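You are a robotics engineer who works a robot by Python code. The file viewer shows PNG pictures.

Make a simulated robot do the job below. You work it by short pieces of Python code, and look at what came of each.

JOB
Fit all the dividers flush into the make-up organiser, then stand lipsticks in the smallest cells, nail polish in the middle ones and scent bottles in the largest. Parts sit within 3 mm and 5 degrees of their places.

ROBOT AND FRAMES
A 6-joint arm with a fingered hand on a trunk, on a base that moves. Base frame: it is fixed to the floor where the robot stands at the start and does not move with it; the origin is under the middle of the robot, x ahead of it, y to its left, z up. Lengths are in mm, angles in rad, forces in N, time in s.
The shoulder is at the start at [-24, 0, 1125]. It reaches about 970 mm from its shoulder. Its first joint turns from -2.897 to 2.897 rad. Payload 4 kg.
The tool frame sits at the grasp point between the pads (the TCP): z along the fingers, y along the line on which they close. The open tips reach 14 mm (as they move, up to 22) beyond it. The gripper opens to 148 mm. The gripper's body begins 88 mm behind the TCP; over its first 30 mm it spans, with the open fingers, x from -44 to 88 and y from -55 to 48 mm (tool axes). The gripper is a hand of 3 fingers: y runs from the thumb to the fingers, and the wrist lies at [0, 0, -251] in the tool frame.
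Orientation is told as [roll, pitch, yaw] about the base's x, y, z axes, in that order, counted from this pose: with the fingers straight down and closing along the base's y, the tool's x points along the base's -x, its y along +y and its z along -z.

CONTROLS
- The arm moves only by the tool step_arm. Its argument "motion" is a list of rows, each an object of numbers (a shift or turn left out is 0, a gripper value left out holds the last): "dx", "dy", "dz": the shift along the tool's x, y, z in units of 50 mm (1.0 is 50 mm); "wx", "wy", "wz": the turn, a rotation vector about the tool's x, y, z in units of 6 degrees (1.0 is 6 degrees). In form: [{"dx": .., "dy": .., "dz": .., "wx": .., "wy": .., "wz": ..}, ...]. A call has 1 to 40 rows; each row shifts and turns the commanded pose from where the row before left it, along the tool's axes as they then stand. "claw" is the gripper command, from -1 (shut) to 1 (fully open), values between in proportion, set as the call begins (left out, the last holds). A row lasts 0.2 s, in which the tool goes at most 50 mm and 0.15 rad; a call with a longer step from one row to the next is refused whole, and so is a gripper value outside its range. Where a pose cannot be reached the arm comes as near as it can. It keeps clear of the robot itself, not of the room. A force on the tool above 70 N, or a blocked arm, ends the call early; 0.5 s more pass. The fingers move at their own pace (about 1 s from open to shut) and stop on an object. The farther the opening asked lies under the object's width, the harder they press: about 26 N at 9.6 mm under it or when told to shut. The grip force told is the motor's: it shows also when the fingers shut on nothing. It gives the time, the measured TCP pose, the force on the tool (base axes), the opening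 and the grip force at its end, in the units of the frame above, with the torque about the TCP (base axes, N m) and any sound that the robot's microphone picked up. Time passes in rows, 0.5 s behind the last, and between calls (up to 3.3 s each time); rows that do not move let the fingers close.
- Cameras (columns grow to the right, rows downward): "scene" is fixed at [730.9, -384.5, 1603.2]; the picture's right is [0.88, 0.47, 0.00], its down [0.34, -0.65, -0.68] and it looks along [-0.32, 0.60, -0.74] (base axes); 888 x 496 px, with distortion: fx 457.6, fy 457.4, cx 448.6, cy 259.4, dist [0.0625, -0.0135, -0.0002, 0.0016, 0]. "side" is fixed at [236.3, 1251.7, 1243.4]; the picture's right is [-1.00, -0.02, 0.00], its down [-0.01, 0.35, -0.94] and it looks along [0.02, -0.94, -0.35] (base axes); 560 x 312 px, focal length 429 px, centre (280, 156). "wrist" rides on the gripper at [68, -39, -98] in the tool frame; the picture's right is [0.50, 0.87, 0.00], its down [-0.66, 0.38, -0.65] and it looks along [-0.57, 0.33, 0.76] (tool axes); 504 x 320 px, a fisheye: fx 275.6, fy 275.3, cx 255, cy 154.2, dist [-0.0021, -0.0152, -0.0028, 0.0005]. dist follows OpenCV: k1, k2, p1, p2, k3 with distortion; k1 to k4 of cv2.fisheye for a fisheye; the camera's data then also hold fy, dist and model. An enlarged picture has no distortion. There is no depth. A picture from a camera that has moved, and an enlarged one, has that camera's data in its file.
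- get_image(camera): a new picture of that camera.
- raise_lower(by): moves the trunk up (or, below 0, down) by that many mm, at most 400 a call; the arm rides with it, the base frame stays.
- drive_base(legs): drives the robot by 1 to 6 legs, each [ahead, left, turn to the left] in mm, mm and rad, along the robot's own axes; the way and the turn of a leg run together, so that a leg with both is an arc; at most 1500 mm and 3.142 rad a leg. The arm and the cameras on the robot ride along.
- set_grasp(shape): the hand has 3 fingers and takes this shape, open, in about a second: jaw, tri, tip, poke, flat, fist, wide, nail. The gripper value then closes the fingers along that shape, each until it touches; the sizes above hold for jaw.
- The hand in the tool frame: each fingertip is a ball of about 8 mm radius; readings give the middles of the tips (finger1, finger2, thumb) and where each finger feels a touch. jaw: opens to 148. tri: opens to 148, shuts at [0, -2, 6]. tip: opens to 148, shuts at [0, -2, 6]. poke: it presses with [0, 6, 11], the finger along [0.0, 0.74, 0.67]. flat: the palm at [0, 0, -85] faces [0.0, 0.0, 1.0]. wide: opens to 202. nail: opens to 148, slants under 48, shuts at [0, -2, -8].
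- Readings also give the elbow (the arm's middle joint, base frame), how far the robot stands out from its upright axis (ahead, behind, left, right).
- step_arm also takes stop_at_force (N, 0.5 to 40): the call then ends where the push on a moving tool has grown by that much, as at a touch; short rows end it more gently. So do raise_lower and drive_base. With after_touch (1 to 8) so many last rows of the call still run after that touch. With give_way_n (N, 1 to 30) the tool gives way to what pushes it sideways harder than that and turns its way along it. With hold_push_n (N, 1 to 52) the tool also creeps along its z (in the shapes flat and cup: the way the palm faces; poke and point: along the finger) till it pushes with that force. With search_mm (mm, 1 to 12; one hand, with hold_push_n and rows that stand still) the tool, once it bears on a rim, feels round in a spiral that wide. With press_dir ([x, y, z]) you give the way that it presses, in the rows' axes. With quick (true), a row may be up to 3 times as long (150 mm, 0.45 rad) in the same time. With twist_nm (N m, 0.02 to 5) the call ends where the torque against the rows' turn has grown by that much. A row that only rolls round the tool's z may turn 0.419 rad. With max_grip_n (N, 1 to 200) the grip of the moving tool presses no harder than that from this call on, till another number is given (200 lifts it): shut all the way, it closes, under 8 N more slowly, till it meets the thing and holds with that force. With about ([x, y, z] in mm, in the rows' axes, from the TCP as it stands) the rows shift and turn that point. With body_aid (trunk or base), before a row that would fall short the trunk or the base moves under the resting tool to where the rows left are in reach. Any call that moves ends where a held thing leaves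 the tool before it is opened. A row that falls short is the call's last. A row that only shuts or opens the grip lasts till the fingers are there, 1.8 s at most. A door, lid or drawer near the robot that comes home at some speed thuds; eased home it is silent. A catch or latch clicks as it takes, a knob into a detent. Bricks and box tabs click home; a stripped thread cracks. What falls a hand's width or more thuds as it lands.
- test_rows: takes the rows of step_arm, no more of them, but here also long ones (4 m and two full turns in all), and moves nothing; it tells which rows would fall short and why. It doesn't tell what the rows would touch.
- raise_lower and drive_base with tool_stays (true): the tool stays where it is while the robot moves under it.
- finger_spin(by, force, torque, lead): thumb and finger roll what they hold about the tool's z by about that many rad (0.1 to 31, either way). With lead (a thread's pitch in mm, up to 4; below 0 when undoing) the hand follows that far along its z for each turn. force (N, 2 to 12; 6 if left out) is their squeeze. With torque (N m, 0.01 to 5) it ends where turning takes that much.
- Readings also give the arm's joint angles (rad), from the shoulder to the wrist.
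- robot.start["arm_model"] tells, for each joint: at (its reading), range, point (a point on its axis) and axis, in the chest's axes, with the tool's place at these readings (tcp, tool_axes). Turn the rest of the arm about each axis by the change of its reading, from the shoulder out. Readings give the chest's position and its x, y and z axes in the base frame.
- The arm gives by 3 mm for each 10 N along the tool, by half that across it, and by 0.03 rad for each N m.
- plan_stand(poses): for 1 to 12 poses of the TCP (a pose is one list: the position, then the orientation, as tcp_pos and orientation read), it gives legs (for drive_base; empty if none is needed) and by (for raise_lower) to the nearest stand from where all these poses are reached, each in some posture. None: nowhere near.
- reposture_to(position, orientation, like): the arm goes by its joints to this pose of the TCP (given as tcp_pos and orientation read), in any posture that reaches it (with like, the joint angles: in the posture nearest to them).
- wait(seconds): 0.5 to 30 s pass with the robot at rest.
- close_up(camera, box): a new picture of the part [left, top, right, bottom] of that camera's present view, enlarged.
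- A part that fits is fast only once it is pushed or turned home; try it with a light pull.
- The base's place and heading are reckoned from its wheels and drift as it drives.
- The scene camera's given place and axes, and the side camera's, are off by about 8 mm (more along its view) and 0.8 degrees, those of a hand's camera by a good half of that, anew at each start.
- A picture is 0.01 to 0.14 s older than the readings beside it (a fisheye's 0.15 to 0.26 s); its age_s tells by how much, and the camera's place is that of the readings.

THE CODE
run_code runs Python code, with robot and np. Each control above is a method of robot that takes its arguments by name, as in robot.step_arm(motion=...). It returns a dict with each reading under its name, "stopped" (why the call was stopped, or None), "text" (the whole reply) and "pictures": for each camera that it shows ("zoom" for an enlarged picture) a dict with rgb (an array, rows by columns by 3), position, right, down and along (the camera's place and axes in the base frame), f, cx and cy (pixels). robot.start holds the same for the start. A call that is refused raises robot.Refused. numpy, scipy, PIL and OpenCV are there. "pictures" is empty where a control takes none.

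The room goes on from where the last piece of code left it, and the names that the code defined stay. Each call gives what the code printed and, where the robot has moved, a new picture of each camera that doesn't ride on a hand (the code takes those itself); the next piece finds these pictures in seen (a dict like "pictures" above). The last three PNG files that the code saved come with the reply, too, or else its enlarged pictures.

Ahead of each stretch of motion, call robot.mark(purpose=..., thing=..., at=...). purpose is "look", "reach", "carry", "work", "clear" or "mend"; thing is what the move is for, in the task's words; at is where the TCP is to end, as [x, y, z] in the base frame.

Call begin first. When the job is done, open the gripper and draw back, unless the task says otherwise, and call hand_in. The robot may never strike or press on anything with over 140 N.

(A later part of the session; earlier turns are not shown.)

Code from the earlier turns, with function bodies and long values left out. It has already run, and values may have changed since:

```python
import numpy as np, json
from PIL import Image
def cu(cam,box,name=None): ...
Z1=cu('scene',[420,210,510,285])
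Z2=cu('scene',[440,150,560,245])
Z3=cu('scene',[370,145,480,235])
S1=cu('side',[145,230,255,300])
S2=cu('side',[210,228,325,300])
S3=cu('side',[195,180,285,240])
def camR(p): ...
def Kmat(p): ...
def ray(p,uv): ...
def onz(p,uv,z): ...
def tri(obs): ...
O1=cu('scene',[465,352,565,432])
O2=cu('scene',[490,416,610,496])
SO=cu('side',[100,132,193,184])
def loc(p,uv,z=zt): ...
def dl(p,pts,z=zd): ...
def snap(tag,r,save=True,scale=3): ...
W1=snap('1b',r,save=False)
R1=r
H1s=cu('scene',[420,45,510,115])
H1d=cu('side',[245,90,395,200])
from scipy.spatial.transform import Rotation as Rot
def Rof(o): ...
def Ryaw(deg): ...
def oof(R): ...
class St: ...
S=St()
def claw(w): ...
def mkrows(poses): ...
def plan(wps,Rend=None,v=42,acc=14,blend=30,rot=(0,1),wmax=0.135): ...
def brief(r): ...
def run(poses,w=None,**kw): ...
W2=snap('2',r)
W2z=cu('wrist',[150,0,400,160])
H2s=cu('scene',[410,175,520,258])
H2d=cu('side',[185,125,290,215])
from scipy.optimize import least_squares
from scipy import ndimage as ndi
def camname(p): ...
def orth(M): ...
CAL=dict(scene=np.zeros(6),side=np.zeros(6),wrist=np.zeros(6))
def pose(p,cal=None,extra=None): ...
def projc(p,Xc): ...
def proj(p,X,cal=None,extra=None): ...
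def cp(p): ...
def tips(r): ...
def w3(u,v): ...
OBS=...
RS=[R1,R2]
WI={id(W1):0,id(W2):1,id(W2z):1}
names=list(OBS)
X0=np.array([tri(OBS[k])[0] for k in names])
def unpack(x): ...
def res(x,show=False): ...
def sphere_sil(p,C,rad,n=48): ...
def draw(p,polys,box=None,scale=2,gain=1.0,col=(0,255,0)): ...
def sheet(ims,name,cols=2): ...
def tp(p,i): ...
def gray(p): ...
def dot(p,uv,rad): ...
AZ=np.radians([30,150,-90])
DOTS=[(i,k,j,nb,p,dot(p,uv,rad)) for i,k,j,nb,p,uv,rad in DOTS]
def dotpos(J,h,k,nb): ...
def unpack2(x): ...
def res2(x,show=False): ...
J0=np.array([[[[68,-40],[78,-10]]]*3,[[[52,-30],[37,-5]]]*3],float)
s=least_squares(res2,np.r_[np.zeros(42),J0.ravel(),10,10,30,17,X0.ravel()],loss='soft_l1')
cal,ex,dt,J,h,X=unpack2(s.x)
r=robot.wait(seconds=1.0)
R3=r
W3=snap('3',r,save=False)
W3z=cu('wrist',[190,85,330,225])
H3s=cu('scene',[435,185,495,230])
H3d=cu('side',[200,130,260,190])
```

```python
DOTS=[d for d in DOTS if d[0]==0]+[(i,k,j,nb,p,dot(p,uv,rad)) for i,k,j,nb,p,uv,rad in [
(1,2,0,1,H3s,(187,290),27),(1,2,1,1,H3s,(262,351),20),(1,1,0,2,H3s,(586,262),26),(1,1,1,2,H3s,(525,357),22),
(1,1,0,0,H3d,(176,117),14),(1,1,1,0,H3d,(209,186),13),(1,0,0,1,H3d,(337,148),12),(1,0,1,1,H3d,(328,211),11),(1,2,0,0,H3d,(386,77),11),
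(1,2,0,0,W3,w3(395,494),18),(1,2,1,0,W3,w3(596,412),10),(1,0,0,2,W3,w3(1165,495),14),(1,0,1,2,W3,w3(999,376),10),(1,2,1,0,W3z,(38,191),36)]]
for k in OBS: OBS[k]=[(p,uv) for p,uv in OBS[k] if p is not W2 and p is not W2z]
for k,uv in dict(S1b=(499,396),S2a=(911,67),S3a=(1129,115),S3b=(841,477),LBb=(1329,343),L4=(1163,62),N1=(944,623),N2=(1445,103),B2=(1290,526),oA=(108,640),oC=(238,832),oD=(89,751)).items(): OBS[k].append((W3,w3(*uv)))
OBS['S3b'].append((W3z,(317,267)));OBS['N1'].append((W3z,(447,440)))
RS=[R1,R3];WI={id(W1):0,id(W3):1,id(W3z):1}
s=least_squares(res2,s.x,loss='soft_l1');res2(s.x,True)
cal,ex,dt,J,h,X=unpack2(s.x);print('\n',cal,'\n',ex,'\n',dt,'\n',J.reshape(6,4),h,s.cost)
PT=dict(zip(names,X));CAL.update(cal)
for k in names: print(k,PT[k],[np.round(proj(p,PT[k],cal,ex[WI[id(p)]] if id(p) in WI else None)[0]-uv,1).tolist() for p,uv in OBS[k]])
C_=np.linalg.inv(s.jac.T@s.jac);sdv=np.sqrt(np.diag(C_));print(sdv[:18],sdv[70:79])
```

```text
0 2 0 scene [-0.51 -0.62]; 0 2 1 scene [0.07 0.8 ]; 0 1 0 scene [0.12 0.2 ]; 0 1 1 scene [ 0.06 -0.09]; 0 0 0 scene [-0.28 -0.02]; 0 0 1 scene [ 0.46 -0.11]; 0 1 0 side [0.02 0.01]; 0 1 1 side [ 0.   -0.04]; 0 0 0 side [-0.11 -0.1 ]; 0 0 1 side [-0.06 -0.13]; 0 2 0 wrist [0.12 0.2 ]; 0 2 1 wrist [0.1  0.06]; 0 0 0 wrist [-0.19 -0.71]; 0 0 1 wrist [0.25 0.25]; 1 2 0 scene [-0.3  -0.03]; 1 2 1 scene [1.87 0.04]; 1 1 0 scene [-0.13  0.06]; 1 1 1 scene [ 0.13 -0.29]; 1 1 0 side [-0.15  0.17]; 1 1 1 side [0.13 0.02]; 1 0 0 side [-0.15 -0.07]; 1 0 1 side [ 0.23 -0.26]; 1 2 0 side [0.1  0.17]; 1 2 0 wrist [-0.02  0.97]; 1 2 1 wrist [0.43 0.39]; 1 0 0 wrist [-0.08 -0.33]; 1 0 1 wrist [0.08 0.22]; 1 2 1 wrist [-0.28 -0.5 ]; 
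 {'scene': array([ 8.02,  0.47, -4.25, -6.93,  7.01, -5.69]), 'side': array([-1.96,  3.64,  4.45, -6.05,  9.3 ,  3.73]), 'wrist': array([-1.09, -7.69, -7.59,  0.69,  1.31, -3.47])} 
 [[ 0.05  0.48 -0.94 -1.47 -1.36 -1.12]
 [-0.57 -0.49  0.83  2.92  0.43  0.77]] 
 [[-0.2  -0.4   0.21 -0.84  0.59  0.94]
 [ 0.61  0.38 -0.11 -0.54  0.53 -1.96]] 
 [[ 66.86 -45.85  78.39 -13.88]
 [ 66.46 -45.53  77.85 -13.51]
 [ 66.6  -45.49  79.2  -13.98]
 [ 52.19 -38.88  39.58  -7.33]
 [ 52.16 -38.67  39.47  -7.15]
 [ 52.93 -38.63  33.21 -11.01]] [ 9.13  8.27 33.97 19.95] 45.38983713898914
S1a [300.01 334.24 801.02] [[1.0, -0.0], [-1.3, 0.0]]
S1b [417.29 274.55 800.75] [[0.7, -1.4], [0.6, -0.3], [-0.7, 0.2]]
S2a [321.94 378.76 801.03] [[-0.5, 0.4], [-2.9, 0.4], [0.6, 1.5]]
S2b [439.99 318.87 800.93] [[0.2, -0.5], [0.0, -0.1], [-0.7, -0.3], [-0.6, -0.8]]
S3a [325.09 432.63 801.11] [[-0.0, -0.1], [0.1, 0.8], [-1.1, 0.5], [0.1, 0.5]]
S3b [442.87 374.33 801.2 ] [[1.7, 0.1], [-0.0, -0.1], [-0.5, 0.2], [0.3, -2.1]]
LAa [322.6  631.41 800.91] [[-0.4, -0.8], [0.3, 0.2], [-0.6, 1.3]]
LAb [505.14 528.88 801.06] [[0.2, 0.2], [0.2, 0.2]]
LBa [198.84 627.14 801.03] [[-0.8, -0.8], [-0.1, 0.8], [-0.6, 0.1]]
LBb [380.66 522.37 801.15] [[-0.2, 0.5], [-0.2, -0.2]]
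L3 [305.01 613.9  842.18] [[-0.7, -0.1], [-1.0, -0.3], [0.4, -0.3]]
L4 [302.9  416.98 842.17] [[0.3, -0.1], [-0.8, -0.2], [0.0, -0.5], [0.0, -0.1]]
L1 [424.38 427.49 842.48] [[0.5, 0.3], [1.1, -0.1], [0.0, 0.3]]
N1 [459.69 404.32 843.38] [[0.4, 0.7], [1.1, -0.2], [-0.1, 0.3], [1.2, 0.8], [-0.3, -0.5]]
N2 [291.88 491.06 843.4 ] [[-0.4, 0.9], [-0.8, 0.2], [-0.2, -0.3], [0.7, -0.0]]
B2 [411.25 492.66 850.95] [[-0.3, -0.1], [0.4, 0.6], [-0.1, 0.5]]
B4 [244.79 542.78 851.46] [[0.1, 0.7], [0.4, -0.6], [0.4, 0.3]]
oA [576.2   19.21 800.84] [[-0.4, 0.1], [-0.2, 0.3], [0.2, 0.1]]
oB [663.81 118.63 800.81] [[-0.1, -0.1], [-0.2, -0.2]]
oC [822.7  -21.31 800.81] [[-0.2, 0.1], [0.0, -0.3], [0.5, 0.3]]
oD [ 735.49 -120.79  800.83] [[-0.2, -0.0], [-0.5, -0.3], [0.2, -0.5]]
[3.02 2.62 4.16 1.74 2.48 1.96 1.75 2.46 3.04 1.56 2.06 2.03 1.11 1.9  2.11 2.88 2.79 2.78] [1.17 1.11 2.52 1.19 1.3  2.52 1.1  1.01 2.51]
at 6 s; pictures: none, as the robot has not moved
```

```python
W1['extra']=ex[0]
for p in (W3,W3z): p['extra']=ex[1]
DIM=dict(t=3.6,H=31.,as_=65.8,bs=58.,es=10.,al=104.8,bl=97.,el=16.,nw=4.8,nd=15.5,s1=-30.3,s2=8.5,pitch=40.,OL=105.7,OW=66.3,wall=7.8,OH=35.,sw=4.8,fl=31.)
KIND=dict(S1='BB',S2='TT',S3='BT',S4='BT',LA='BTBB',LB='TTTB')
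def divgeo(k,D):
    """edges (n,2,3) and boxes (m,2,3) of a divider; u along it, v across, w up from its top"""
    L=k[0]=='L';a,b,e=(D['al'],D['bl'],D['el']) if L else (D['as_'],D['bs'],D['es'])
    ns=np.array([-1.5,-.5,.5,1.5])*D['pitch'] if L else [D['s1'],D['s2']];H=D['H'];h=D['nw']/2;nd=D['nd'];t=D['t']/2;c=1.0
    top=[(-a,0)];bot=[(-b,-H)];bx=[[(-a,-t,-e),(-b,t,0)],[(b,-t,-e),(a,t,0)]];u0=-b
    for u,s_ in zip(ns,KIND[k]):
        bx.append([(u0,-t,-H),(u-h,t,0)]);u0=u+h
        if s_=='T': top+=[(u-h-c,0),(u-h,-c),(u-h,-nd),(u+h,-nd),(u+h,-c),(u+h+c,0)];bx.append([(u-h,-t,-H),(u+h,t,-nd)])
        else: bot+=[(u-h,-H),(u-h,-H+nd),(u+h,-H+nd),(u+h,-H)];bx.append([(u-h,-t,-H+nd),(u+h,t,0)])
    bx.append([(u0,-t,-H),(b,t,0)])
    ol=np.array(top+[(a,0),(a,-e),(b,-e),(b,-H)]+bot[::-1]+[(-b,-e),(-a,-e)]);n=len(ol)
    f=np.c_[ol[:,0],np.full(n,t),ol[:,1]];g=f*[1,-1,1]
    return np.concatenate([np.stack([f,np.roll(f,-1,0)],1),np.stack([g,np.roll(g,-1,0)],1),np.stack([f,g],1)]),np.array(bx,float)
def orggeo(D):
    L,W_,w,H,h=D['OL'],D['OW'],D['wall'],D['OH'],D['sw']/2;E=[];B=[]
    for ax,(A,Bw,sl,dep) in enumerate([(L,W_,np.array([-1.5,-.5,.5,1.5])*D['pitch'],D['es']),(W_,L,[D['s1'],D['s2']],D['el'])]):
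        def P(a,b,z): return (a,b,z) if ax==0 else (b,a,z)
        for sg in (-1,1):
            for y,A_ in ((sg*Bw,A),(sg*(Bw-w),A-w)):
                xs=[-A_]+[q for u in sl for q in (u-h,u+h)]+[A_]
                for i in range(0,len(xs),2): E.append([P(xs[i],y,0),P(xs[i+1],y,0)])
                for u in sl: E+=[[P(u-h,y,0),P(u-h,y,-dep)],[P(u+h,y,0),P(u+h,y,-dep)],[P(u-h,y,-dep),P(u+h,y,-dep)]]
                zz=-H if A_==A else -D['fl'];E.append([P(-A_,y,zz),P(A_,y,zz)])
                if ax==0: E+=[[P(q*A_,y,0),P(q*A_,y,zz)] for q in (-1,1)]
            for u in sl:
                for q in (u-h,u+h): E.append([P(q,sg*Bw,0),P(q,sg*(Bw-w),0)])
            xs=[-A]+[q for u in sl for q in (u-h,u+h)]+[A];y0,y1=sorted([sg*Bw,sg*(Bw-w)])
            for i in range(len(xs)-1): B.append([P(xs[i],y0,-H),P(xs[i+1],y1,0 if i%2==0 else -dep)])
    B.append([(-L,-W_,-H),(L,W_,-D['fl'])])
    return np.array(E,float),np.array(B,float)
def geo(k,D): return orggeo(D) if k=='O' else divgeo(k,D)
def TR(q): return np.array(q[:3]),Rot.from_euler('xyz',np.radians([q[4],q[5],q[3]])).as_matrix()   # x y z yaw tilt_u tilt_v (degrees)
def hidden(o,X,objs,caps,D):
    hid=np.zeros(len(X),bool)
    for k,q in objs.items():
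        c,R=TR(q);B=geo(k,D)[1];ol=(o-c)@R;d=(X-o)@R;d[np.abs(d)<1e-9]=1e-9
        t0=(B[None,:,0]+.05-ol)/d[:,None];t1=(B[None,:,1]-.05-ol)/d[:,None]
        a=np.minimum(t0,t1).max(2);b=np.maximum(t0,t1).min(2);hid|=((a<b)&(a<1-0.3/np.linalg.norm(d,axis=1)[:,None])&(b>0)).any(1)
    d=X-o
    for A,B,rad in caps:
        n=max(2,int(np.linalg.norm(B-A)/4))
        for c in np.linspace(A,B,n):
            t=np.clip(d@(c-o)/(d*d).sum(1),0,1);hid|=np.linalg.norm(o+t[:,None]*d-c,axis=1)<rad
    return hid
def smooth(p):
    if 'sm' not in p: p['sm']=ndi.gaussian_filter(np.sqrt(p['rgb'].astype(float)+4)*16,(.7,.7,0))
    return p['sm']
def edgeobs(p,k,objs,caps,D,cal=None,extra=None,win=4,step=2.0,thr=3.5,sel=None):
    E=geo(k,D)[0];c,R=TR(objs[k]);ii=[];tt=[]
    for i,(a,b) in enumerate(E):
        L=np.linalg.norm(b-a)
        if L<2.5 or (sel is not None and not sel(a,b)): continue
        n=max(1,int((L-2)/step));ii+=[i]*n;tt+=list((1+(np.arange(n)+.5)/n*(L-2))/L)
    ii=np.array(ii);tt=np.array(tt);dirs=(E[ii,1]-E[ii,0]);X=c+(E[ii,0]+dirs*tt[:,None])@R.T;dirs=dirs/np.linalg.norm(dirs,axis=1)[:,None]@R.T
    o,Rc=pose(p,cal,extra);uv=proj(p,X,cal,extra);T=proj(p,X+dirs*.5,cal,extra)-uv;sc_=np.linalg.norm(T,axis=1)*2;T/=np.linalg.norm(T,axis=1)[:,None];N=np.c_[-T[:,1],T[:,0]]
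    H,W_=p['rgb'].shape[:2];ok=(uv[:,0]>win+2)&(uv[:,0]<W_-win-3)&(uv[:,1]>win+2)&(uv[:,1]<H-win-3)&((X-o)@Rc[2]>10)&~hidden(o,X,objs,caps,D)
    ii,tt,uv,T,N=ii[ok],tt[ok],uv[ok],T[ok],N[ok]
    if not len(ii): return None
    # drop marks that have another, near-parallel model edge close by
    dd=uv[:,None]-uv[None];dn=np.abs((dd*N[:,None]).sum(2));dtg=np.abs((dd*T[:,None]).sum(2))
    keep=~((ii[:,None]!=ii[None])&(dn<2.6)&(dn>0.01)&(dtg<max(2,np.median(sc_)*step*.6))&(np.abs(T@T.T)>.9)).any(1)
    ii,tt,uv,T,N=ii[keep],tt[keep],uv[keep],T[keep],N[keep]
    s_=np.arange(-win-1,win+1.01,.25);im=smooth(p);pr=0
    for a in (-1,0,1):
        Q=uv[:,None]+N[:,None]*s_[None,:,None]+a*T[:,None]
        pr=pr+np.stack([ndi.map_coordinates(im[...,j],[Q[...,1],Q[...,0]],order=1,mode='nearest') for j in range(3)],-1)/3
    g=np.linalg.norm(pr[:,4:]-pr[:,:-4],axis=2)/1.73;g=ndi.gaussian_filter1d(g,1.2,axis=1);s_=s_[2:-2]
    pk=np.zeros_like(g,bool);pk[:,1:-1]=(g[:,1:-1]>g[:,:-2])&(g[:,1:-1]>=g[:,2:])&(g[:,1:-1]>thr)
    sco=np.where(pk,np.sqrt(g)*np.exp(-.5*(s_/(win*.6))**2),0);j=sco.argmax(1);ok=sco.max(1)>0;j=np.clip(j,1,len(s_)-2);a=np.arange(len(j))
    den=g[a,j-1]-2*g[a,j]+g[a,j+1];off=s_[j]+.25*np.clip(.5*(g[a,j-1]-g[a,j+1])/np.where(den==0,-1,den),-1,1)
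    return dict(p=p,k=k,ii=ii[ok],tt=tt[ok],N=N[ok],uv=(uv+N*off[:,None])[ok])
def edgeres(ob,q,D,cal=None,extra=None,E=None):
    E=geo(ob['k'],D)[0] if E is None else E;c,R=TR(q);X=c+(E[ob['ii'],0]*(1-ob['tt'][:,None])+E[ob['ii'],1]*ob['tt'][:,None])@R.T
    return ((proj(ob['p'],X,cal,extra)-ob['uv'])*ob['N']).sum(1)
def vis_polys(p,k,objs,caps,D):
    E=geo(k,D)[0];c,R=TR(objs[k]);o,Rc=pose(p);out=[]
    Xs=[c+np.linspace(a,b,max(3,int(np.linalg.norm(b-a)/1.5)))@R.T for a,b in E];hid=hidden(o,np.concatenate(Xs),objs,caps,D);i=0
    for X in Xs:
        h=hid[i:i+len(X)];i+=len(X);lab,n=ndi.label(~h&((X-o)@Rc[2]>10))
        out+=[X[lab==j] for j in range(1,n+1) if (lab==j).sum()>1]
    return out
def fromends(a,b): m=(a+b)/2;return np.array([m[0],m[1],m[2],np.degrees(np.arctan2(b[1]-a[1],b[0]-a[0])),0,0])
OBJ={k:fromends(PT[k+'a'],PT[k+'b']) for k in ('S1','S2','S3','LA','LB')}
OBJ['S4']=fromends(*onz(cp(Z3),[(396,173),(539,302)],801))
OBJ['O']=fromends((PT['oA']+PT['oB'])/2,(PT['oC']+PT['oD'])/2)
for k in OBJ: print(k,OBJ[k])
def ov(p,ks,box=None,scale=2,caps=[],gain=1.0,objs=None): objs=objs or OBJ;return draw(p,[q for k in ks for q in vis_polys(p,k,objs,caps,DIM)],box,scale,gain)
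sheet([ov(Z1,['S1','S2','S3'],(190,0,640,440),1.7),ov(S1,['LA'],(50,20,500,290),1.7),ov(O1,['O'],(180,20,680,450),1.5),ov(SO,['O'],(40,30,520,290),1.6)],'ov.png')
```

```text
S1 [358.65 304.39 800.89 -26.98   0.     0.  ]
S2 [380.97 348.81 800.98 -26.9    0.     0.  ]
S3 [383.98 403.48 801.15 -26.33   0.     0.  ]
LA [413.87 580.15 800.99 -29.32   0.     0.  ]
LB [289.75 574.75 801.09 -29.95   0.     0.  ]
S4 [204.49 494.   801.   -26.5    0.     0.  ]
O [699.55  -1.07 800.82 -41.34   0.     0.  ]
at 6 s; pictures: ov.png
```

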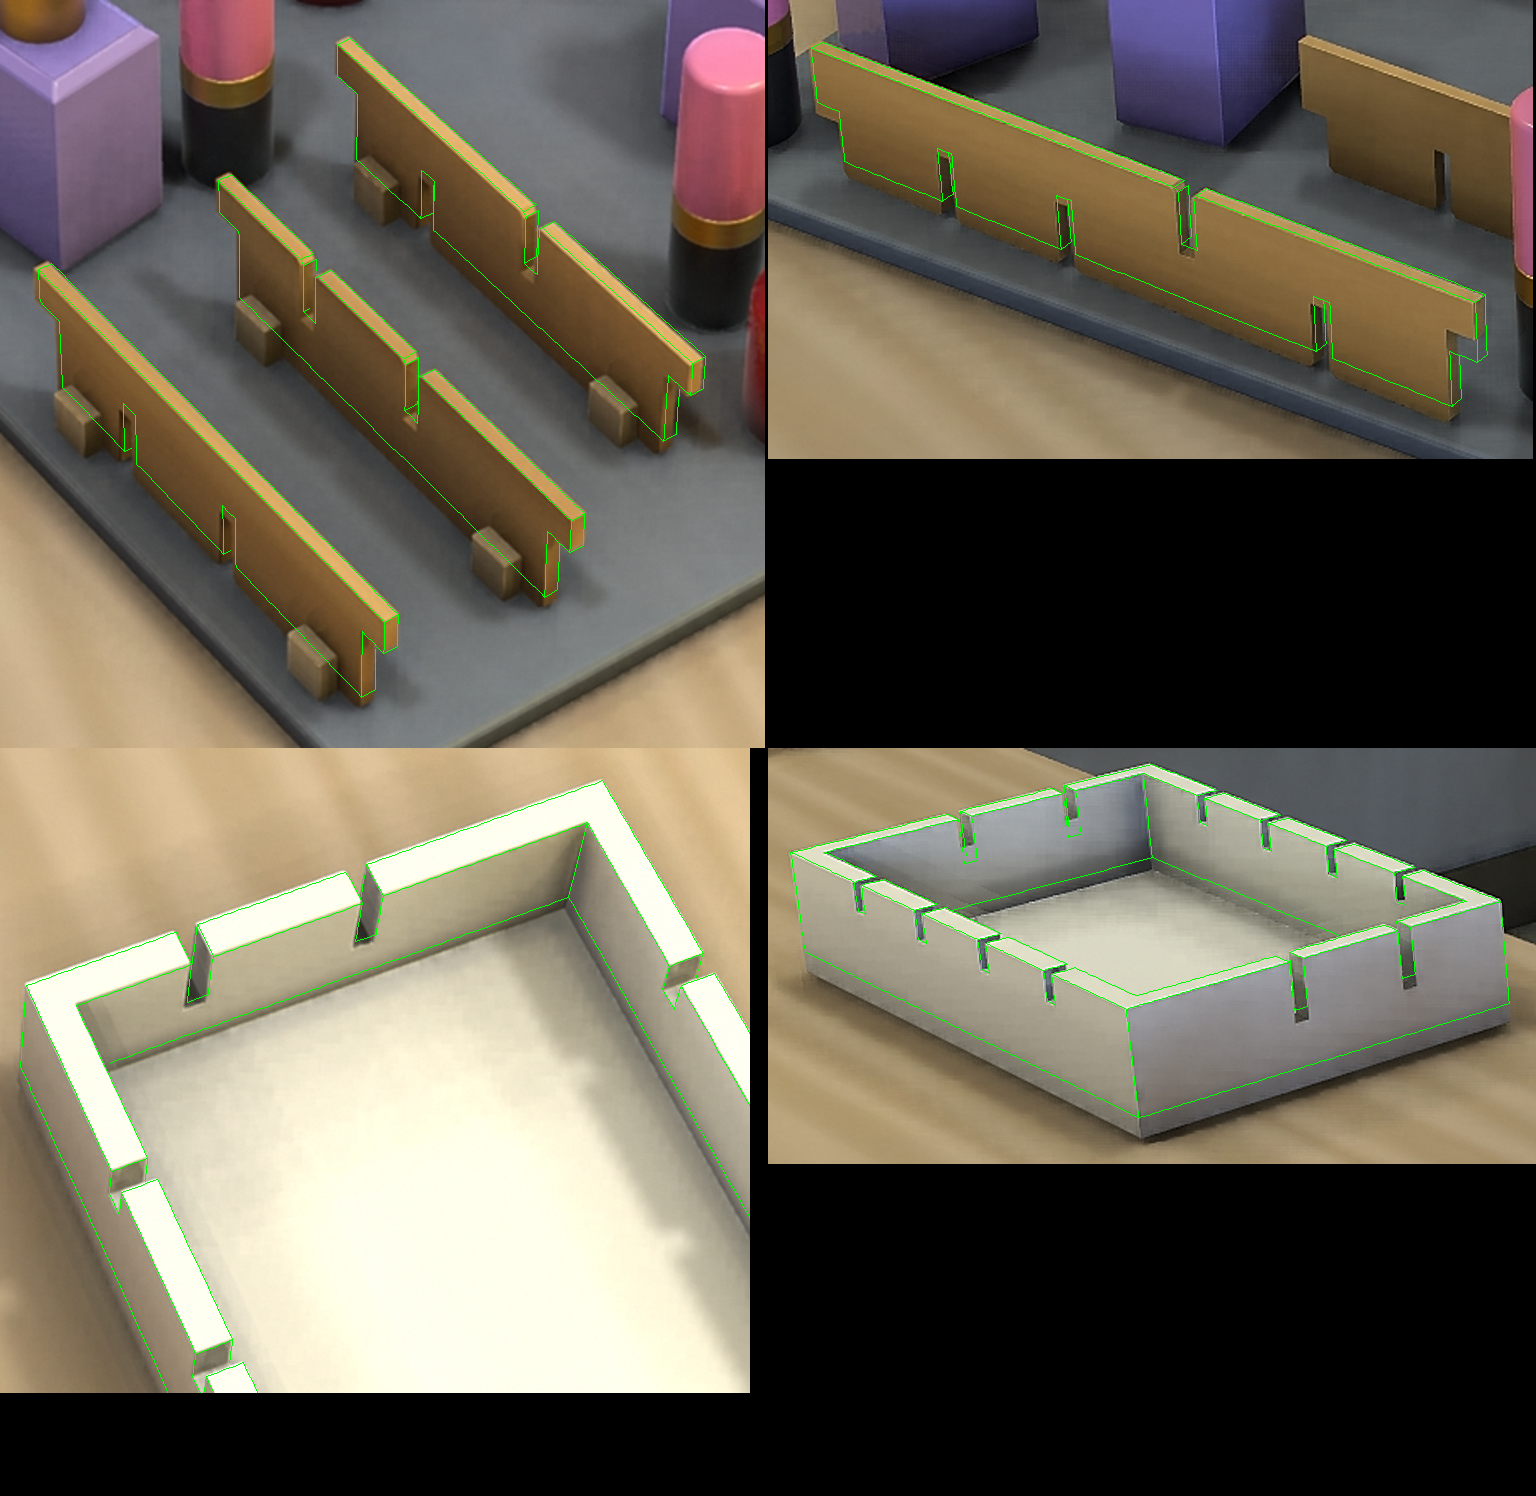

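```python
DIM.update(H=35.,nd=18.,el=18.5,OH=41.,fl=35.5,es=10.5)
IT={}
for k,(p,uv,z) in dict(L1=(Z1,(620,29),842.3),L2=(Z2,(668,301),842.3),L3=(Z2,(341,66),842.3),L4=(Z2,(165,275),842.3),L5=(Z3,(497,24),842.3),
   N1=(Z1,(682,93),843.4),N2=(Z3,(617,220),843.4),N3=(Z3,(342,234),843.4),N4=(Z3,(335,148),843.4),N5=(Z3,(236,171),843.4),
   B1=(Z2,(567,317),851.2),B2=(Z2,(432,238),851.2),B3=(Z3,(472,319),851.2),B4=(Z3,(580,123),851.2),B5=(Z3,(514,60),851.2)).items():
    IT[k]=onz(cp(p),uv,z);print(k,IT[k],end='; ')
def itemcaps(IT):
    o=[]
    for k,v in IT.items():
        z=lambda h:np.array([v[0],v[1],v[2]-h])
        o+={'L':[(z(4),z(70),12.5)],'N':[(z(3),z(30),9.5),(z(42),z(66),17.5)],'B':[(z(4),z(24),12),(z(36),z(70),27)]}[k[0]]
    return o
def handcaps(r,pad=2.5,p=None,R=None):
    p=np.array(r['tcp_pos']) if p is None else p;R=Rof(r['orientation']) if R is None else R;o=[]
    for k,t in enumerate(np.array(r['fingertips'])):
        rr=np.hypot(*t[:2]);er=np.array([np.cos(AZ[k]),np.sin(AZ[k]),0]);ez=np.array([0,0,1.])
        m=er*np.interp(rr,[8,23,82],[44,52.5,66.6])+ez*np.interp(rr,[8,23,82],[-36,-38.7,-45.6])
        d=er*np.interp(rr,[8,23,82],[20,33.2,79] if k==2 else [26,39.5,78])+ez*np.interp(rr,[8,23,82],[-10,-11,-14] if k==2 else [-5,-7.2,-13.7])
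        b=er*38+ez*-88
        o+=[(p+R@t,p+R@d,10+pad),(p+R@d,p+R@m,11+pad),(p+R@m,p+R@b,12+pad)]
    return o
def bodycaps(r):
    p=np.array(r['tcp_pos']);R=Rof(r['orientation'])
    return [(p+R@[0,0,-118],p+R@[0,0,-300],54),(p+R@[30,-17,-140],p+R@[80,-46,-135],14),(p+R@[70,-40,-102],p+R@[85,-48,-125],21)]
W3y=cu('wrist',[215,10,385,170]);W3x=cu('wrist',[130,0,290,140]);W3w=cu('wrist',[390,20,504,200])
for p in (W3y,W3x,W3w): WI[id(p)]=1;p['extra']=ex[1]
ic=itemcaps(IT)
PICS=[(Z1,['S1','S2','S3'],ic),(Z2,['LA','LB'],ic),(Z3,['S4','LB'],ic),(S1,['LA'],ic),(S2,['LB'],ic),(S3,['S1','S2','S3'],ic),(O1,['O'],[]),(O2,['O'],[]),(SO,['O'],[]),
      (W3y,['S2','S3'],ic+handcaps(R3)),(W3x,['S1','S2'],ic+handcaps(R3)),(W3w,['LA','LB'],ic+handcaps(R3)),(W3,['O'],handcaps(R3)),(W1,['LA','LB','S3'],ic+handcaps(R1))]
dk=list(DIM);ok_=list(OBJ)
def un3(x):
    D=dict(zip(dk,x[70:70+len(dk)]));y=x[70+len(dk):];zt=y[0];O={k:np.array([y[1+3*i],y[2+3*i],zt,y[3+3*i],0,0]) for i,k in enumerate(ok_)};O['O'][2]=y[-1]
    return dict(scene=x[:6],side=x[6:12],wrist=x[12:18]),x[18:30].reshape(2,6),x[30:42].reshape(2,6),x[42:66].reshape(2,3,2,2),x[66:70],D,O
D0=dict(DIM)
def res3(x,EO):
    cal,ex,dt,J,h,D,O=un3(x);o=[];G={k:geo(k,D)[0] for k in O}
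    for ob in EO:
        p=ob['p'];o+=list(edgeres(ob,O[ob['k']],D,cal,ex[WI[id(p)]] if id(p) in WI else None,G[ob['k']])/0.7)
    for i,k,j,nb,p,uv in DOTS:
        Rt=Rot.from_rotvec(dt[i,3:]/1000).as_matrix()@Rof(RS[i]['orientation'])
        Q=np.array(RS[i]['tcp_pos'])+dt[i,:3]+Rt@dotpos(J[i,k,j],h[j],k,nb)
        o+=list((proj(p,Q,cal,ex[WI[id(p)]] if id(p) in WI else None)[0]-uv)/0.5)
    for i in range(2):
        for k in range(3):
            t=np.array(RS[i]['fingertips'][k]);t=np.array([np.hypot(*t[:2]),t[2]])
            o+=[(np.linalg.norm(J[i,k,0]-J[i,k,1])-h[2])/.2,(np.linalg.norm(t-J[i,k,1])-h[3])/.6]
        o+=list(((J[i,:2]-J[i,:2].mean(0))/.5).ravel())+list((J[i,2,0]-J[i,:2,0].mean(0))/1)
    o+=list(cal['scene']/[8,8,14,12,12,12])+list(cal['side']/[8,8,14,12,12,12])+list(cal['wrist']/[4,4,6,7,7,7])+list((ex/[1,1,1,2,2,2]).ravel())+list((dt/[1,1,1,3,3,3]).ravel())
    o+=[(D[k]-D0[k])/2 for k in dk]
    return np.array(o)
x=np.r_[s.x[:70],[DIM[k] for k in dk],801,np.concatenate([OBJ[k][[0,1,3]] for k in ok_]),800.8]
for win in (4,3,2.5):
    cal,ex,dt,J,h,D,O=un3(x)
    EO=[edgeobs(p,k,O,caps,D,cal,ex[WI[id(p)]] if id(p) in WI else None,win=win if 'model' not in p else 2,step=3) for p,ks,caps in PICS for k in ks];EO=[e_ for e_ in EO if e_ is not None and len(e_['ii'])]
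    s3=least_squares(res3,x,args=(EO,),loss='cauchy',max_nfev=12,x_scale='jac');x=s3.x;print(s3.cost,len(s3.fun))
cal,ex,dt,J,h,D,O=un3(x);print(cal,'\n',ex,'\n',dt,'\n',{k:round(v,2) for k,v in D.items()})
for k in O: print(k,O[k])
for ob in EO:
    p=ob['p'];rr=edgeres(ob,O[ob['k']],D,cal,ex[WI[id(p)]] if id(p) in WI else None);print(p['cam'],ob['k'],len(rr),round(np.median(np.abs(rr)),2),end='; ')
```

```text
L1 [424.07 427.72 842.3 ]; L2 [528.19 510.97 842.3 ]; L3 [305.41 613.85 842.3 ]; L4 [302.89 416.74 842.3 ]; L5 [158.46 612.31 842.3 ]; N1 [459.41 404.6  843.4 ]; N2 [291.75 491.77 843.4 ]; N3 [179.24 421.76 843.4 ]; N4 [140.21 478.9  843.4 ]; N5 [106.55 440.4  843.4 ]; B1 [492.14 467.64 851.2 ]; B2 [411.5  492.38 851.2 ]; B3 [270.66 387.45 851.2 ]; B4 [244.3  543.63 851.2 ]; B5 [188.81 576.25 851.2 ]; 737.860100638259 4650
482.67839059612015 4731
459.79806393077257 4715
{'scene': array([ 7.83,  0.57, -3.86, -7.02,  6.22, -5.61]), 'side': array([-0.92,  3.66,  5.72, -5.29, 10.4 ,  1.12]), 'wrist': array([-1.45, -7.79, -7.33,  0.49,  0.12, -2.32])} 
 [[ 0.06  1.29 -1.27  1.1   0.42  0.45]
 [-0.6  -0.89  0.49  2.83  0.44  2.15]] 
 [[-0.1   0.53  0.11  0.24  0.39 -0.48]
 [ 0.49  0.44 -0.46 -0.4  -0.88  1.17]] 
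 {'t': np.float64(3.96), 'H': np.float64(35.7), 'as_': np.float64(65.87), 'bs': np.float64(57.79), 'es': np.float64(9.71), 'al': np.float64(105.38), 'bl': np.float64(97.32), 'el': np.float64(19.78), 'nw': np.float64(4.83), 'nd': np.float64(18.23), 's1': np.float64(-30.44), 's2': np.float64(8.49), 'pitch': np.float64(40.02), 'OL': np.float64(106.09), 'OW': np.float64(66.35), 'wall': np.float64(7.89), 'OH': np.float64(41.51), 'sw': np.float64(4.89), 'fl': np.float64(36.13)}
S1 [358.98 304.46 801.1  -26.64   0.     0.  ]
S2 [381.5  349.01 801.1  -26.67   0.     0.  ]
S3 [384.22 403.52 801.1  -26.68   0.     0.  ]
LA [414.57 580.02 801.1  -29.69   0.     0.  ]
LB [289.99 574.95 801.1  -30.28   0.     0.  ]
S4 [204.94 493.94 801.1  -26.67   0.     0.  ]
O [699.9   -0.78 801.13 -41.32   0.     0.  ]
scene S1 169 0.23; scene S2 160 0.17; scene S3 160 0.16; scene LA 209 0.18; scene LB 199 0.13; scene S4 152 0.14; scene LB 201 0.12; side LA 256 0.15; side LB 235 0.11; side S1 101 0.14; side S2 134 0.12; side S3 139 0.09; scene O 411 0.28; scene O 373 0.14; side O 646 0.14; wrist S2 129 0.2; wrist S3 108 0.21; wrist S1 81 0.12; wrist S2 101 0.3; wrist LA 145 0.07; wrist LB 124 0.13; wrist O 159 0.29; wrist LA 65 0.14; wrist LB 80 0.09; wrist S3 29 0.31;
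at 6 s; pictures: 042_zoom.png, 043_zoom.png, 044_zoom.png
```

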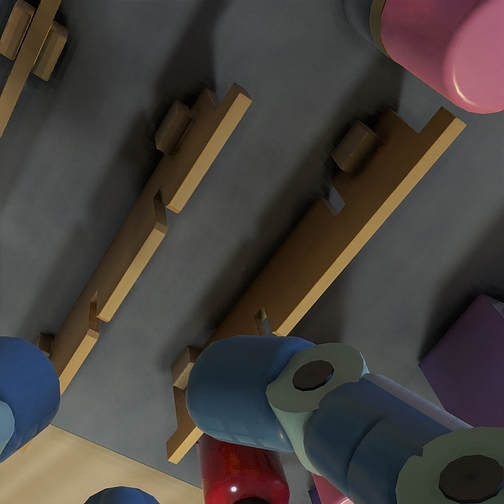

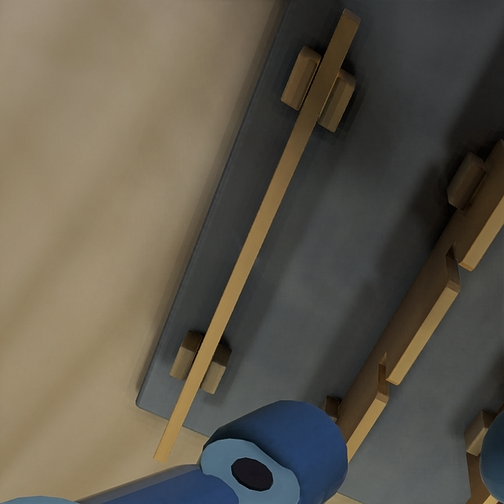

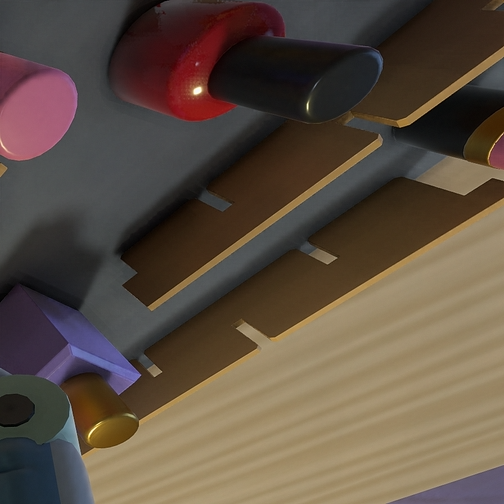

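```python
CAL.update(cal);DIM.update({k:float(v) for k,v in D.items()});OBJ.update(O)
W1['extra']=ex[0]
for p in (W3,W3z,W3y,W3x,W3w): p['extra']=ex[1]
# tool pose <-> calibrated wrist camera
Rt3=Rot.from_rotvec(dt[1,3:]/1000).as_matrix()@Rof(R3['orientation']);pt3=np.array(R3['tcp_pos'])+dt[1,:3]
o3,Rc3=pose(W3);HE_p=Rt3.T@(o3-pt3);HE_R=Rc3@Rt3;print(HE_p,HE_R,pt3,np.degrees(oof(Rt3)))
S.p,S.R=pt3.copy(),Rt3.copy()
def at(k,u=0,v=0,w=0,objs=None): c,R=TR((objs or OBJ)[k]);return c+R@[u,v,w]
def still(n=1): return [(S.p.copy(),S.R.copy())]*n
def hold(ps,n=2): return ps+[ps[-1]]*n
g=at('S2',-11,3.3,-2);print(g)
robot.mark(purpose='reach',thing='short divider with both notches up',at=g.tolist())
r=run(hold(plan([g+[0,0,35],g],Ryaw(OBJ['S2'][3]),v=25,acc=8,rot=(0,.5)),1));R4=r
W4=snap('4',r,save=False);W4z=cu('wrist',[150,0,380,230]);H4s=cu('scene',[425,205,505,270])
```

```text
[ 76.62 -47.44 -97.94] [[ 0.5   0.87 -0.01]
 [-0.66  0.37 -0.66]
 [-0.57  0.33  0.76]] [369.69 350.44 885.34] [ -0.05  -0.17 -26.69]
[373.15 356.9  799.1 ]
t 8.1 tcp [371.7, 357.1, 799.0] ori [0.003, 0.004, -0.469] F [-0.1, -0.4, 0.4] M [-0.01, 0.0, 0.02] w 30.5 gf 0.1 stop None
    fingertips: [[20.5, 12.5, 4.9], [-19.8, 12.3, 4.6], [-0.3, -23.2, 6.3]] | joint angles: [-1.068, 0.698, 0.0, 2.094, -0.38, 0.304, 0.323] | joints allow a turn about the tool's z of: [2.618, -3.316] | chest position: [146.2, -15.0, 1129.3]
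    cmd [373.15 356.9  799.1 ] read-cmd [-1.45  0.2  -0.1 ] dori [ 3.    4.   -3.45]
at 8 s; pictures: scene, side, 047_zoom.png, 048_zoom.png
```

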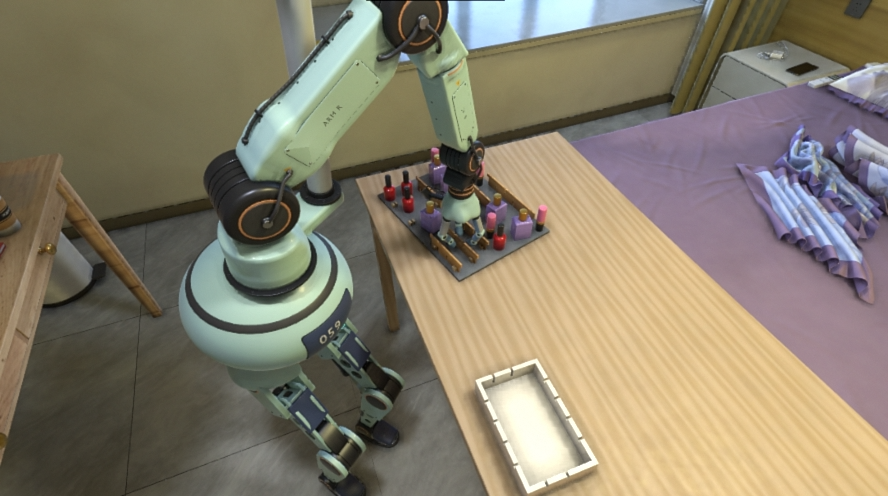

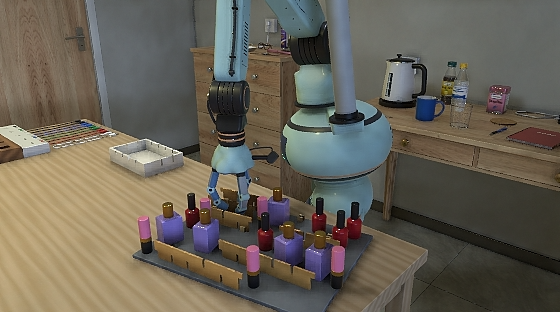

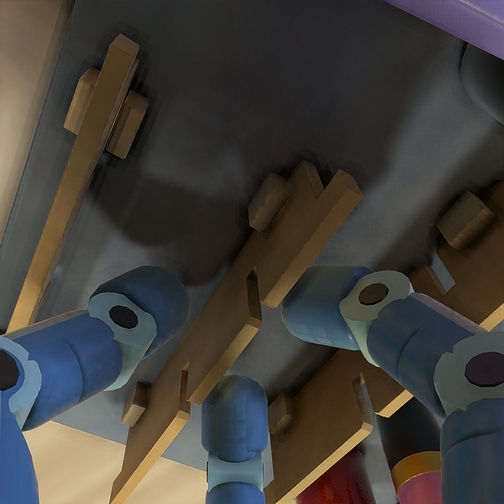

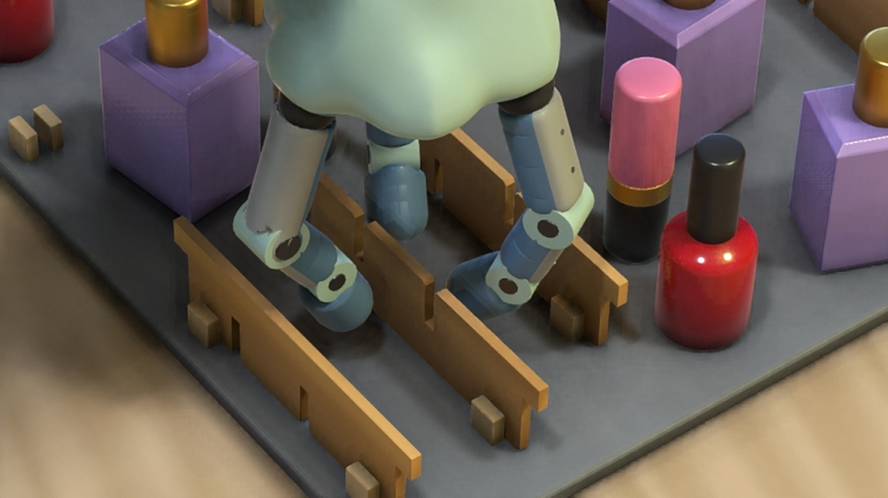

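```python
def toolfromcam(p,extra=None):
    o,Rc=pose(p,None,extra);Rt=Rc.T@HE_R;return o-Rt@HE_p,Rt
def locate(pics,keys,caps,objs=None,e0=None,wins=(9,6,4,2.5,2.5),sig=(2,2,2,5,5,5)):
    """pose error of the wrist camera from known things"""
    objs=objs or OBJ;e=np.zeros(6) if e0 is None else np.array(e0,float)
    for win in wins:
        EO=[edgeobs(p,k,objs,caps,DIM,None,e,win=win) for p in pics for k in keys];EO=[q for q in EO if q is not None and len(q['ii'])]
        f=lambda e:np.concatenate([edgeres(ob,objs[ob['k']],DIM,None,e)/max(.6,win/4) for ob in EO]+[e/sig])
        s=least_squares(f,e,loss='cauchy');e=s.x
    for p in pics: p['extra']=e
    rr=s.fun[:-6]*.625;p_,R_=toolfromcam(pics[0])
    print('located: n',len(rr),'med',round(np.median(np.abs(rr)),2),'in',round(np.mean(np.abs(rr)<.8),2),'e',e,'tool',p_,np.degrees(oof(R_)),'tool-cmd',p_-S.p,np.degrees(oof(R_)-oof(S.R)))
    return p_,R_
pt,Rt=locate([W4z],['S1','S2','S3'],ic+handcaps(R4))
c,R=TR(OBJ['S2']);print('tips in divider frame',(pt+np.array(R4['fingertips'])@Rt.T-c)@R)
sheet([ov(W4z,['S1','S2','S3'],None,2,handcaps(R4),1.5),draw(H4s,[sphere_sil(H4s,q,8) for q in pt+np.array(R4['fingertips'])@Rt.T]+[ (pt+Rt@dotpos(J[1,k,j],h[j],k,nb))[None] for k,nb in ((2,1),(1,2)) for j in (0,1)],(200,60,640,400),2.2)],'ov.png')
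```

```text
located: n 402 med 0.18 in 0.92 e [-0.37  0.18 -0.35 -0.46 -0.11 -0.88] tool [372.13 357.94 798.44] [ -0.05   0.22 -26.72] tool-cmd [-1.02  1.05 -0.66] [-0.05  0.22 -0.05]
tips in divider frame [[-32.89  16.29  -7.5 ]
 [  7.41  16.06  -7.35]
 [-12.13 -19.43  -8.95]]
at 8 s; pictures: none, as the robot has not moved
```

```python
r=run(still(1),w=0,max_grip_n=15);R5=r
W5z=cu('wrist',[150,0,380,230]);H5s=cu('scene',[425,205,505,270]);print(W5z['position'],W4z['position'])
```

```text
t 9.4 tcp [371.6, 357.3, 799.0] ori [0.003, 0.004, -0.469] F [-0.1, 0.5, 0.5] M [-0.02, -0.02, -0.03] w 4.1 gf 8.4 stop None
    mean force: [0.0, 0.0, -0.08] | fingertips: [[10.2, 5.6, 5.4], [-6.7, 5.4, 7.1], [-0.4, -11.6, 7.1]] | touch: [-, [-7.8, -1.1, 7.2], [-0.1, -5.4, 7.3]] | joint angles: [-1.068, 0.698, 0.0, 2.094, -0.38, 0.304, 0.323] | joints allow a turn about the tool's z of: [2.618, -3.316] | chest position: [146.2, -14.8, 1129.3]
    cmd [373.15 356.9  799.1 ] read-cmd [-1.55  0.4  -0.1 ] dori [ 3.    4.   -3.45]
[293.6 351.9 896.6] [293.7 351.8 896.6]
at 9 s; pictures: scene, side, 051_zoom.png, 052_zoom.png
```

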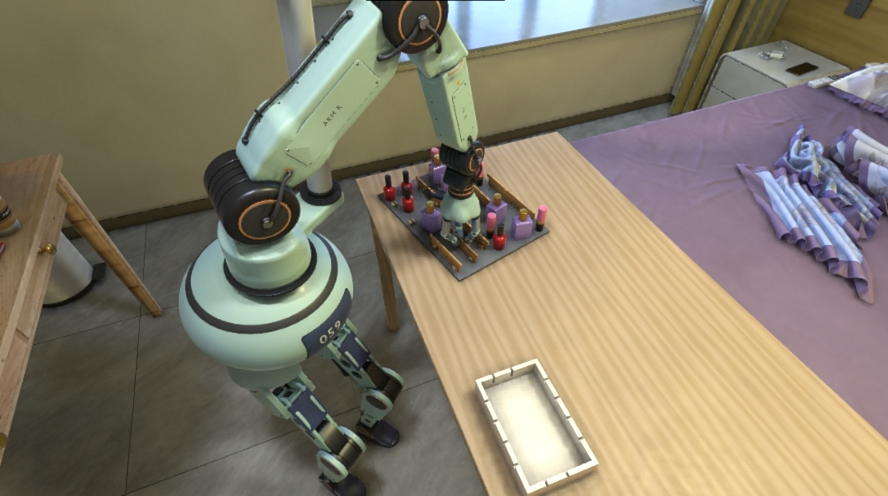

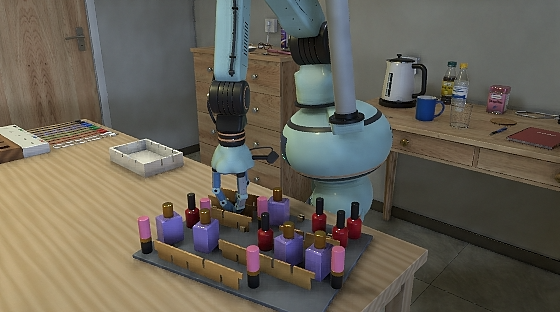

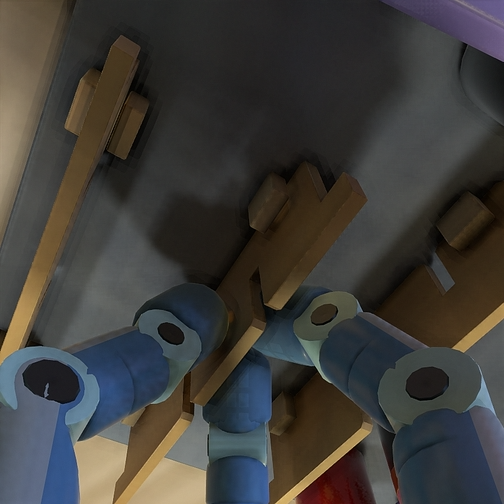

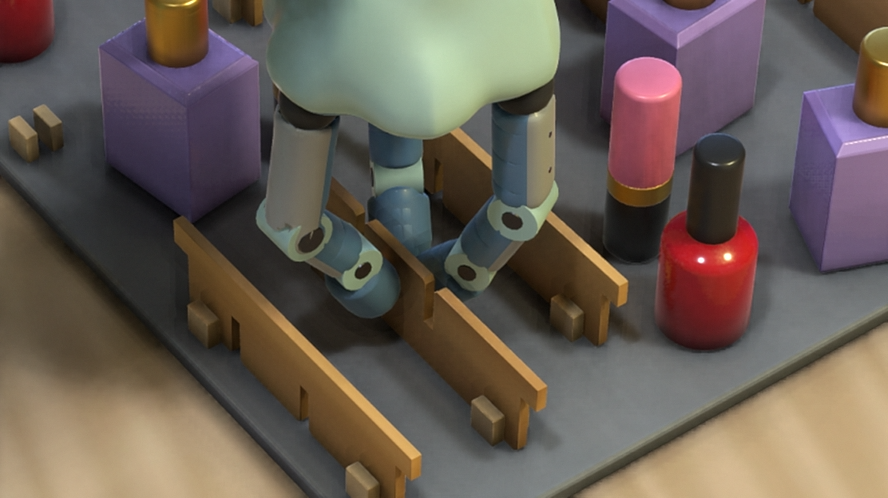

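```python
robot.mark(purpose='carry',thing='short divider with both notches up',at=[745,-52,840])
r=run(hold(plan([S.p+[0,0,45]],v=18,acc=5),1));R6=r
W6z=cu('wrist',[150,0,380,230]);H6s=cu('scene',[425,195,505,265]);H6d=cu('side',[185,150,280,225])
def fitobj(k,q0,pics,caps,objs=None,wins=(10,7,4,2.5,2.5),sig=(3,3,3,2,3,2),quiet=False):
    q=np.array(q0,float);objs=dict(objs or {})
    for win in wins:
        objs[k]=q;EO=[edgeobs(p,k,objs,cps,DIM,win=win*(1 if p['cam']!='side' else .6)) for p,cps in zip(pics,caps) if pose(p)];EO=[e_ for e_ in EO if e_ is not None and len(e_['ii'])]
        s=least_squares(lambda y:np.concatenate([edgeres(ob,y,DIM)/max(.6,win/4) for ob in EO]+[(y-q0)/sig]),q,loss='cauchy');q=s.x
    if not quiet: print('fit',k,q,[(ob['p']['cam'],len(ob['ii']),round(float(np.median(np.abs(edgeres(ob,q,DIM)))),2)) for ob in EO],'sd',np.sqrt(np.diag(np.linalg.inv(s.jac.T@s.jac))))
    return q
hc=handcaps(R6)
pt,Rt=locate([W6z],['S1','S3'],ic+hc+[(at('S2',-66,0,35),at('S2',66,0,35),16),(at('S2',-58,0,15),at('S2',58,0,15),12)])
q=fitobj('S2',OBJ['S2']+[0,0,45,0,0,0],[W6z,H6s,H6d],[hc,hc+bodycaps(R6)+ic,hc+ic])
o2=dict(OBJ,S2=q)
sheet([ov(W6z,['S2'],None,1.6,hc,1.6,o2),ov(H6s,['S2'],(200,60,700,480),1.6,hc,1,o2),ov(H6d,['S2'],None,1.45,hc,1.3,o2)],'ov.png')
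```

```text
t 11.0 tcp [372.6, 356.9, 844.5] ori [0.003, 0.004, -0.469] F [0.1, -0.5, 0.5] M [0.02, 0.0, 0.02] w 3.3 gf 14.9 stop None
    fingertips: [[4.5, 5.9, 4.4], [-5.7, 4.5, 4.5], [0.5, -10.2, 6.3]] | touch: [-, -, [-0.3, -4.7, 5.6]] | joint angles: [-1.082, 0.585, 0.0, 2.112, -0.295, 0.394, 0.244] | joints allow a turn about the tool's z of: [2.793, -3.142] | chest position: [146.2, -14.9, 1129.3]
    cmd [373.15 356.9  844.1 ] read-cmd [-0.55  0.    0.4 ] dori [ 3.    4.   -3.45]
located: n 208 med 0.16 in 0.91 e [ 0.15 -0.4  -0.34  4.29 -0.65  2.33] tool [372.19 358.8  843.71] [  0.33   0.25 -26.65] tool-cmd [-0.96  1.9  -0.4 ] [0.33 0.25 0.02]
fit S2 [381.74 350.19 848.09 -26.46   2.57  -0.26] [('wrist', 142, 0.68), ('scene', 145, 0.32), ('side', 125, 0.13)] sd [0.04 0.04 0.04 0.03 0.08 0.05]
at 11 s; pictures: scene, side, ov.png
```

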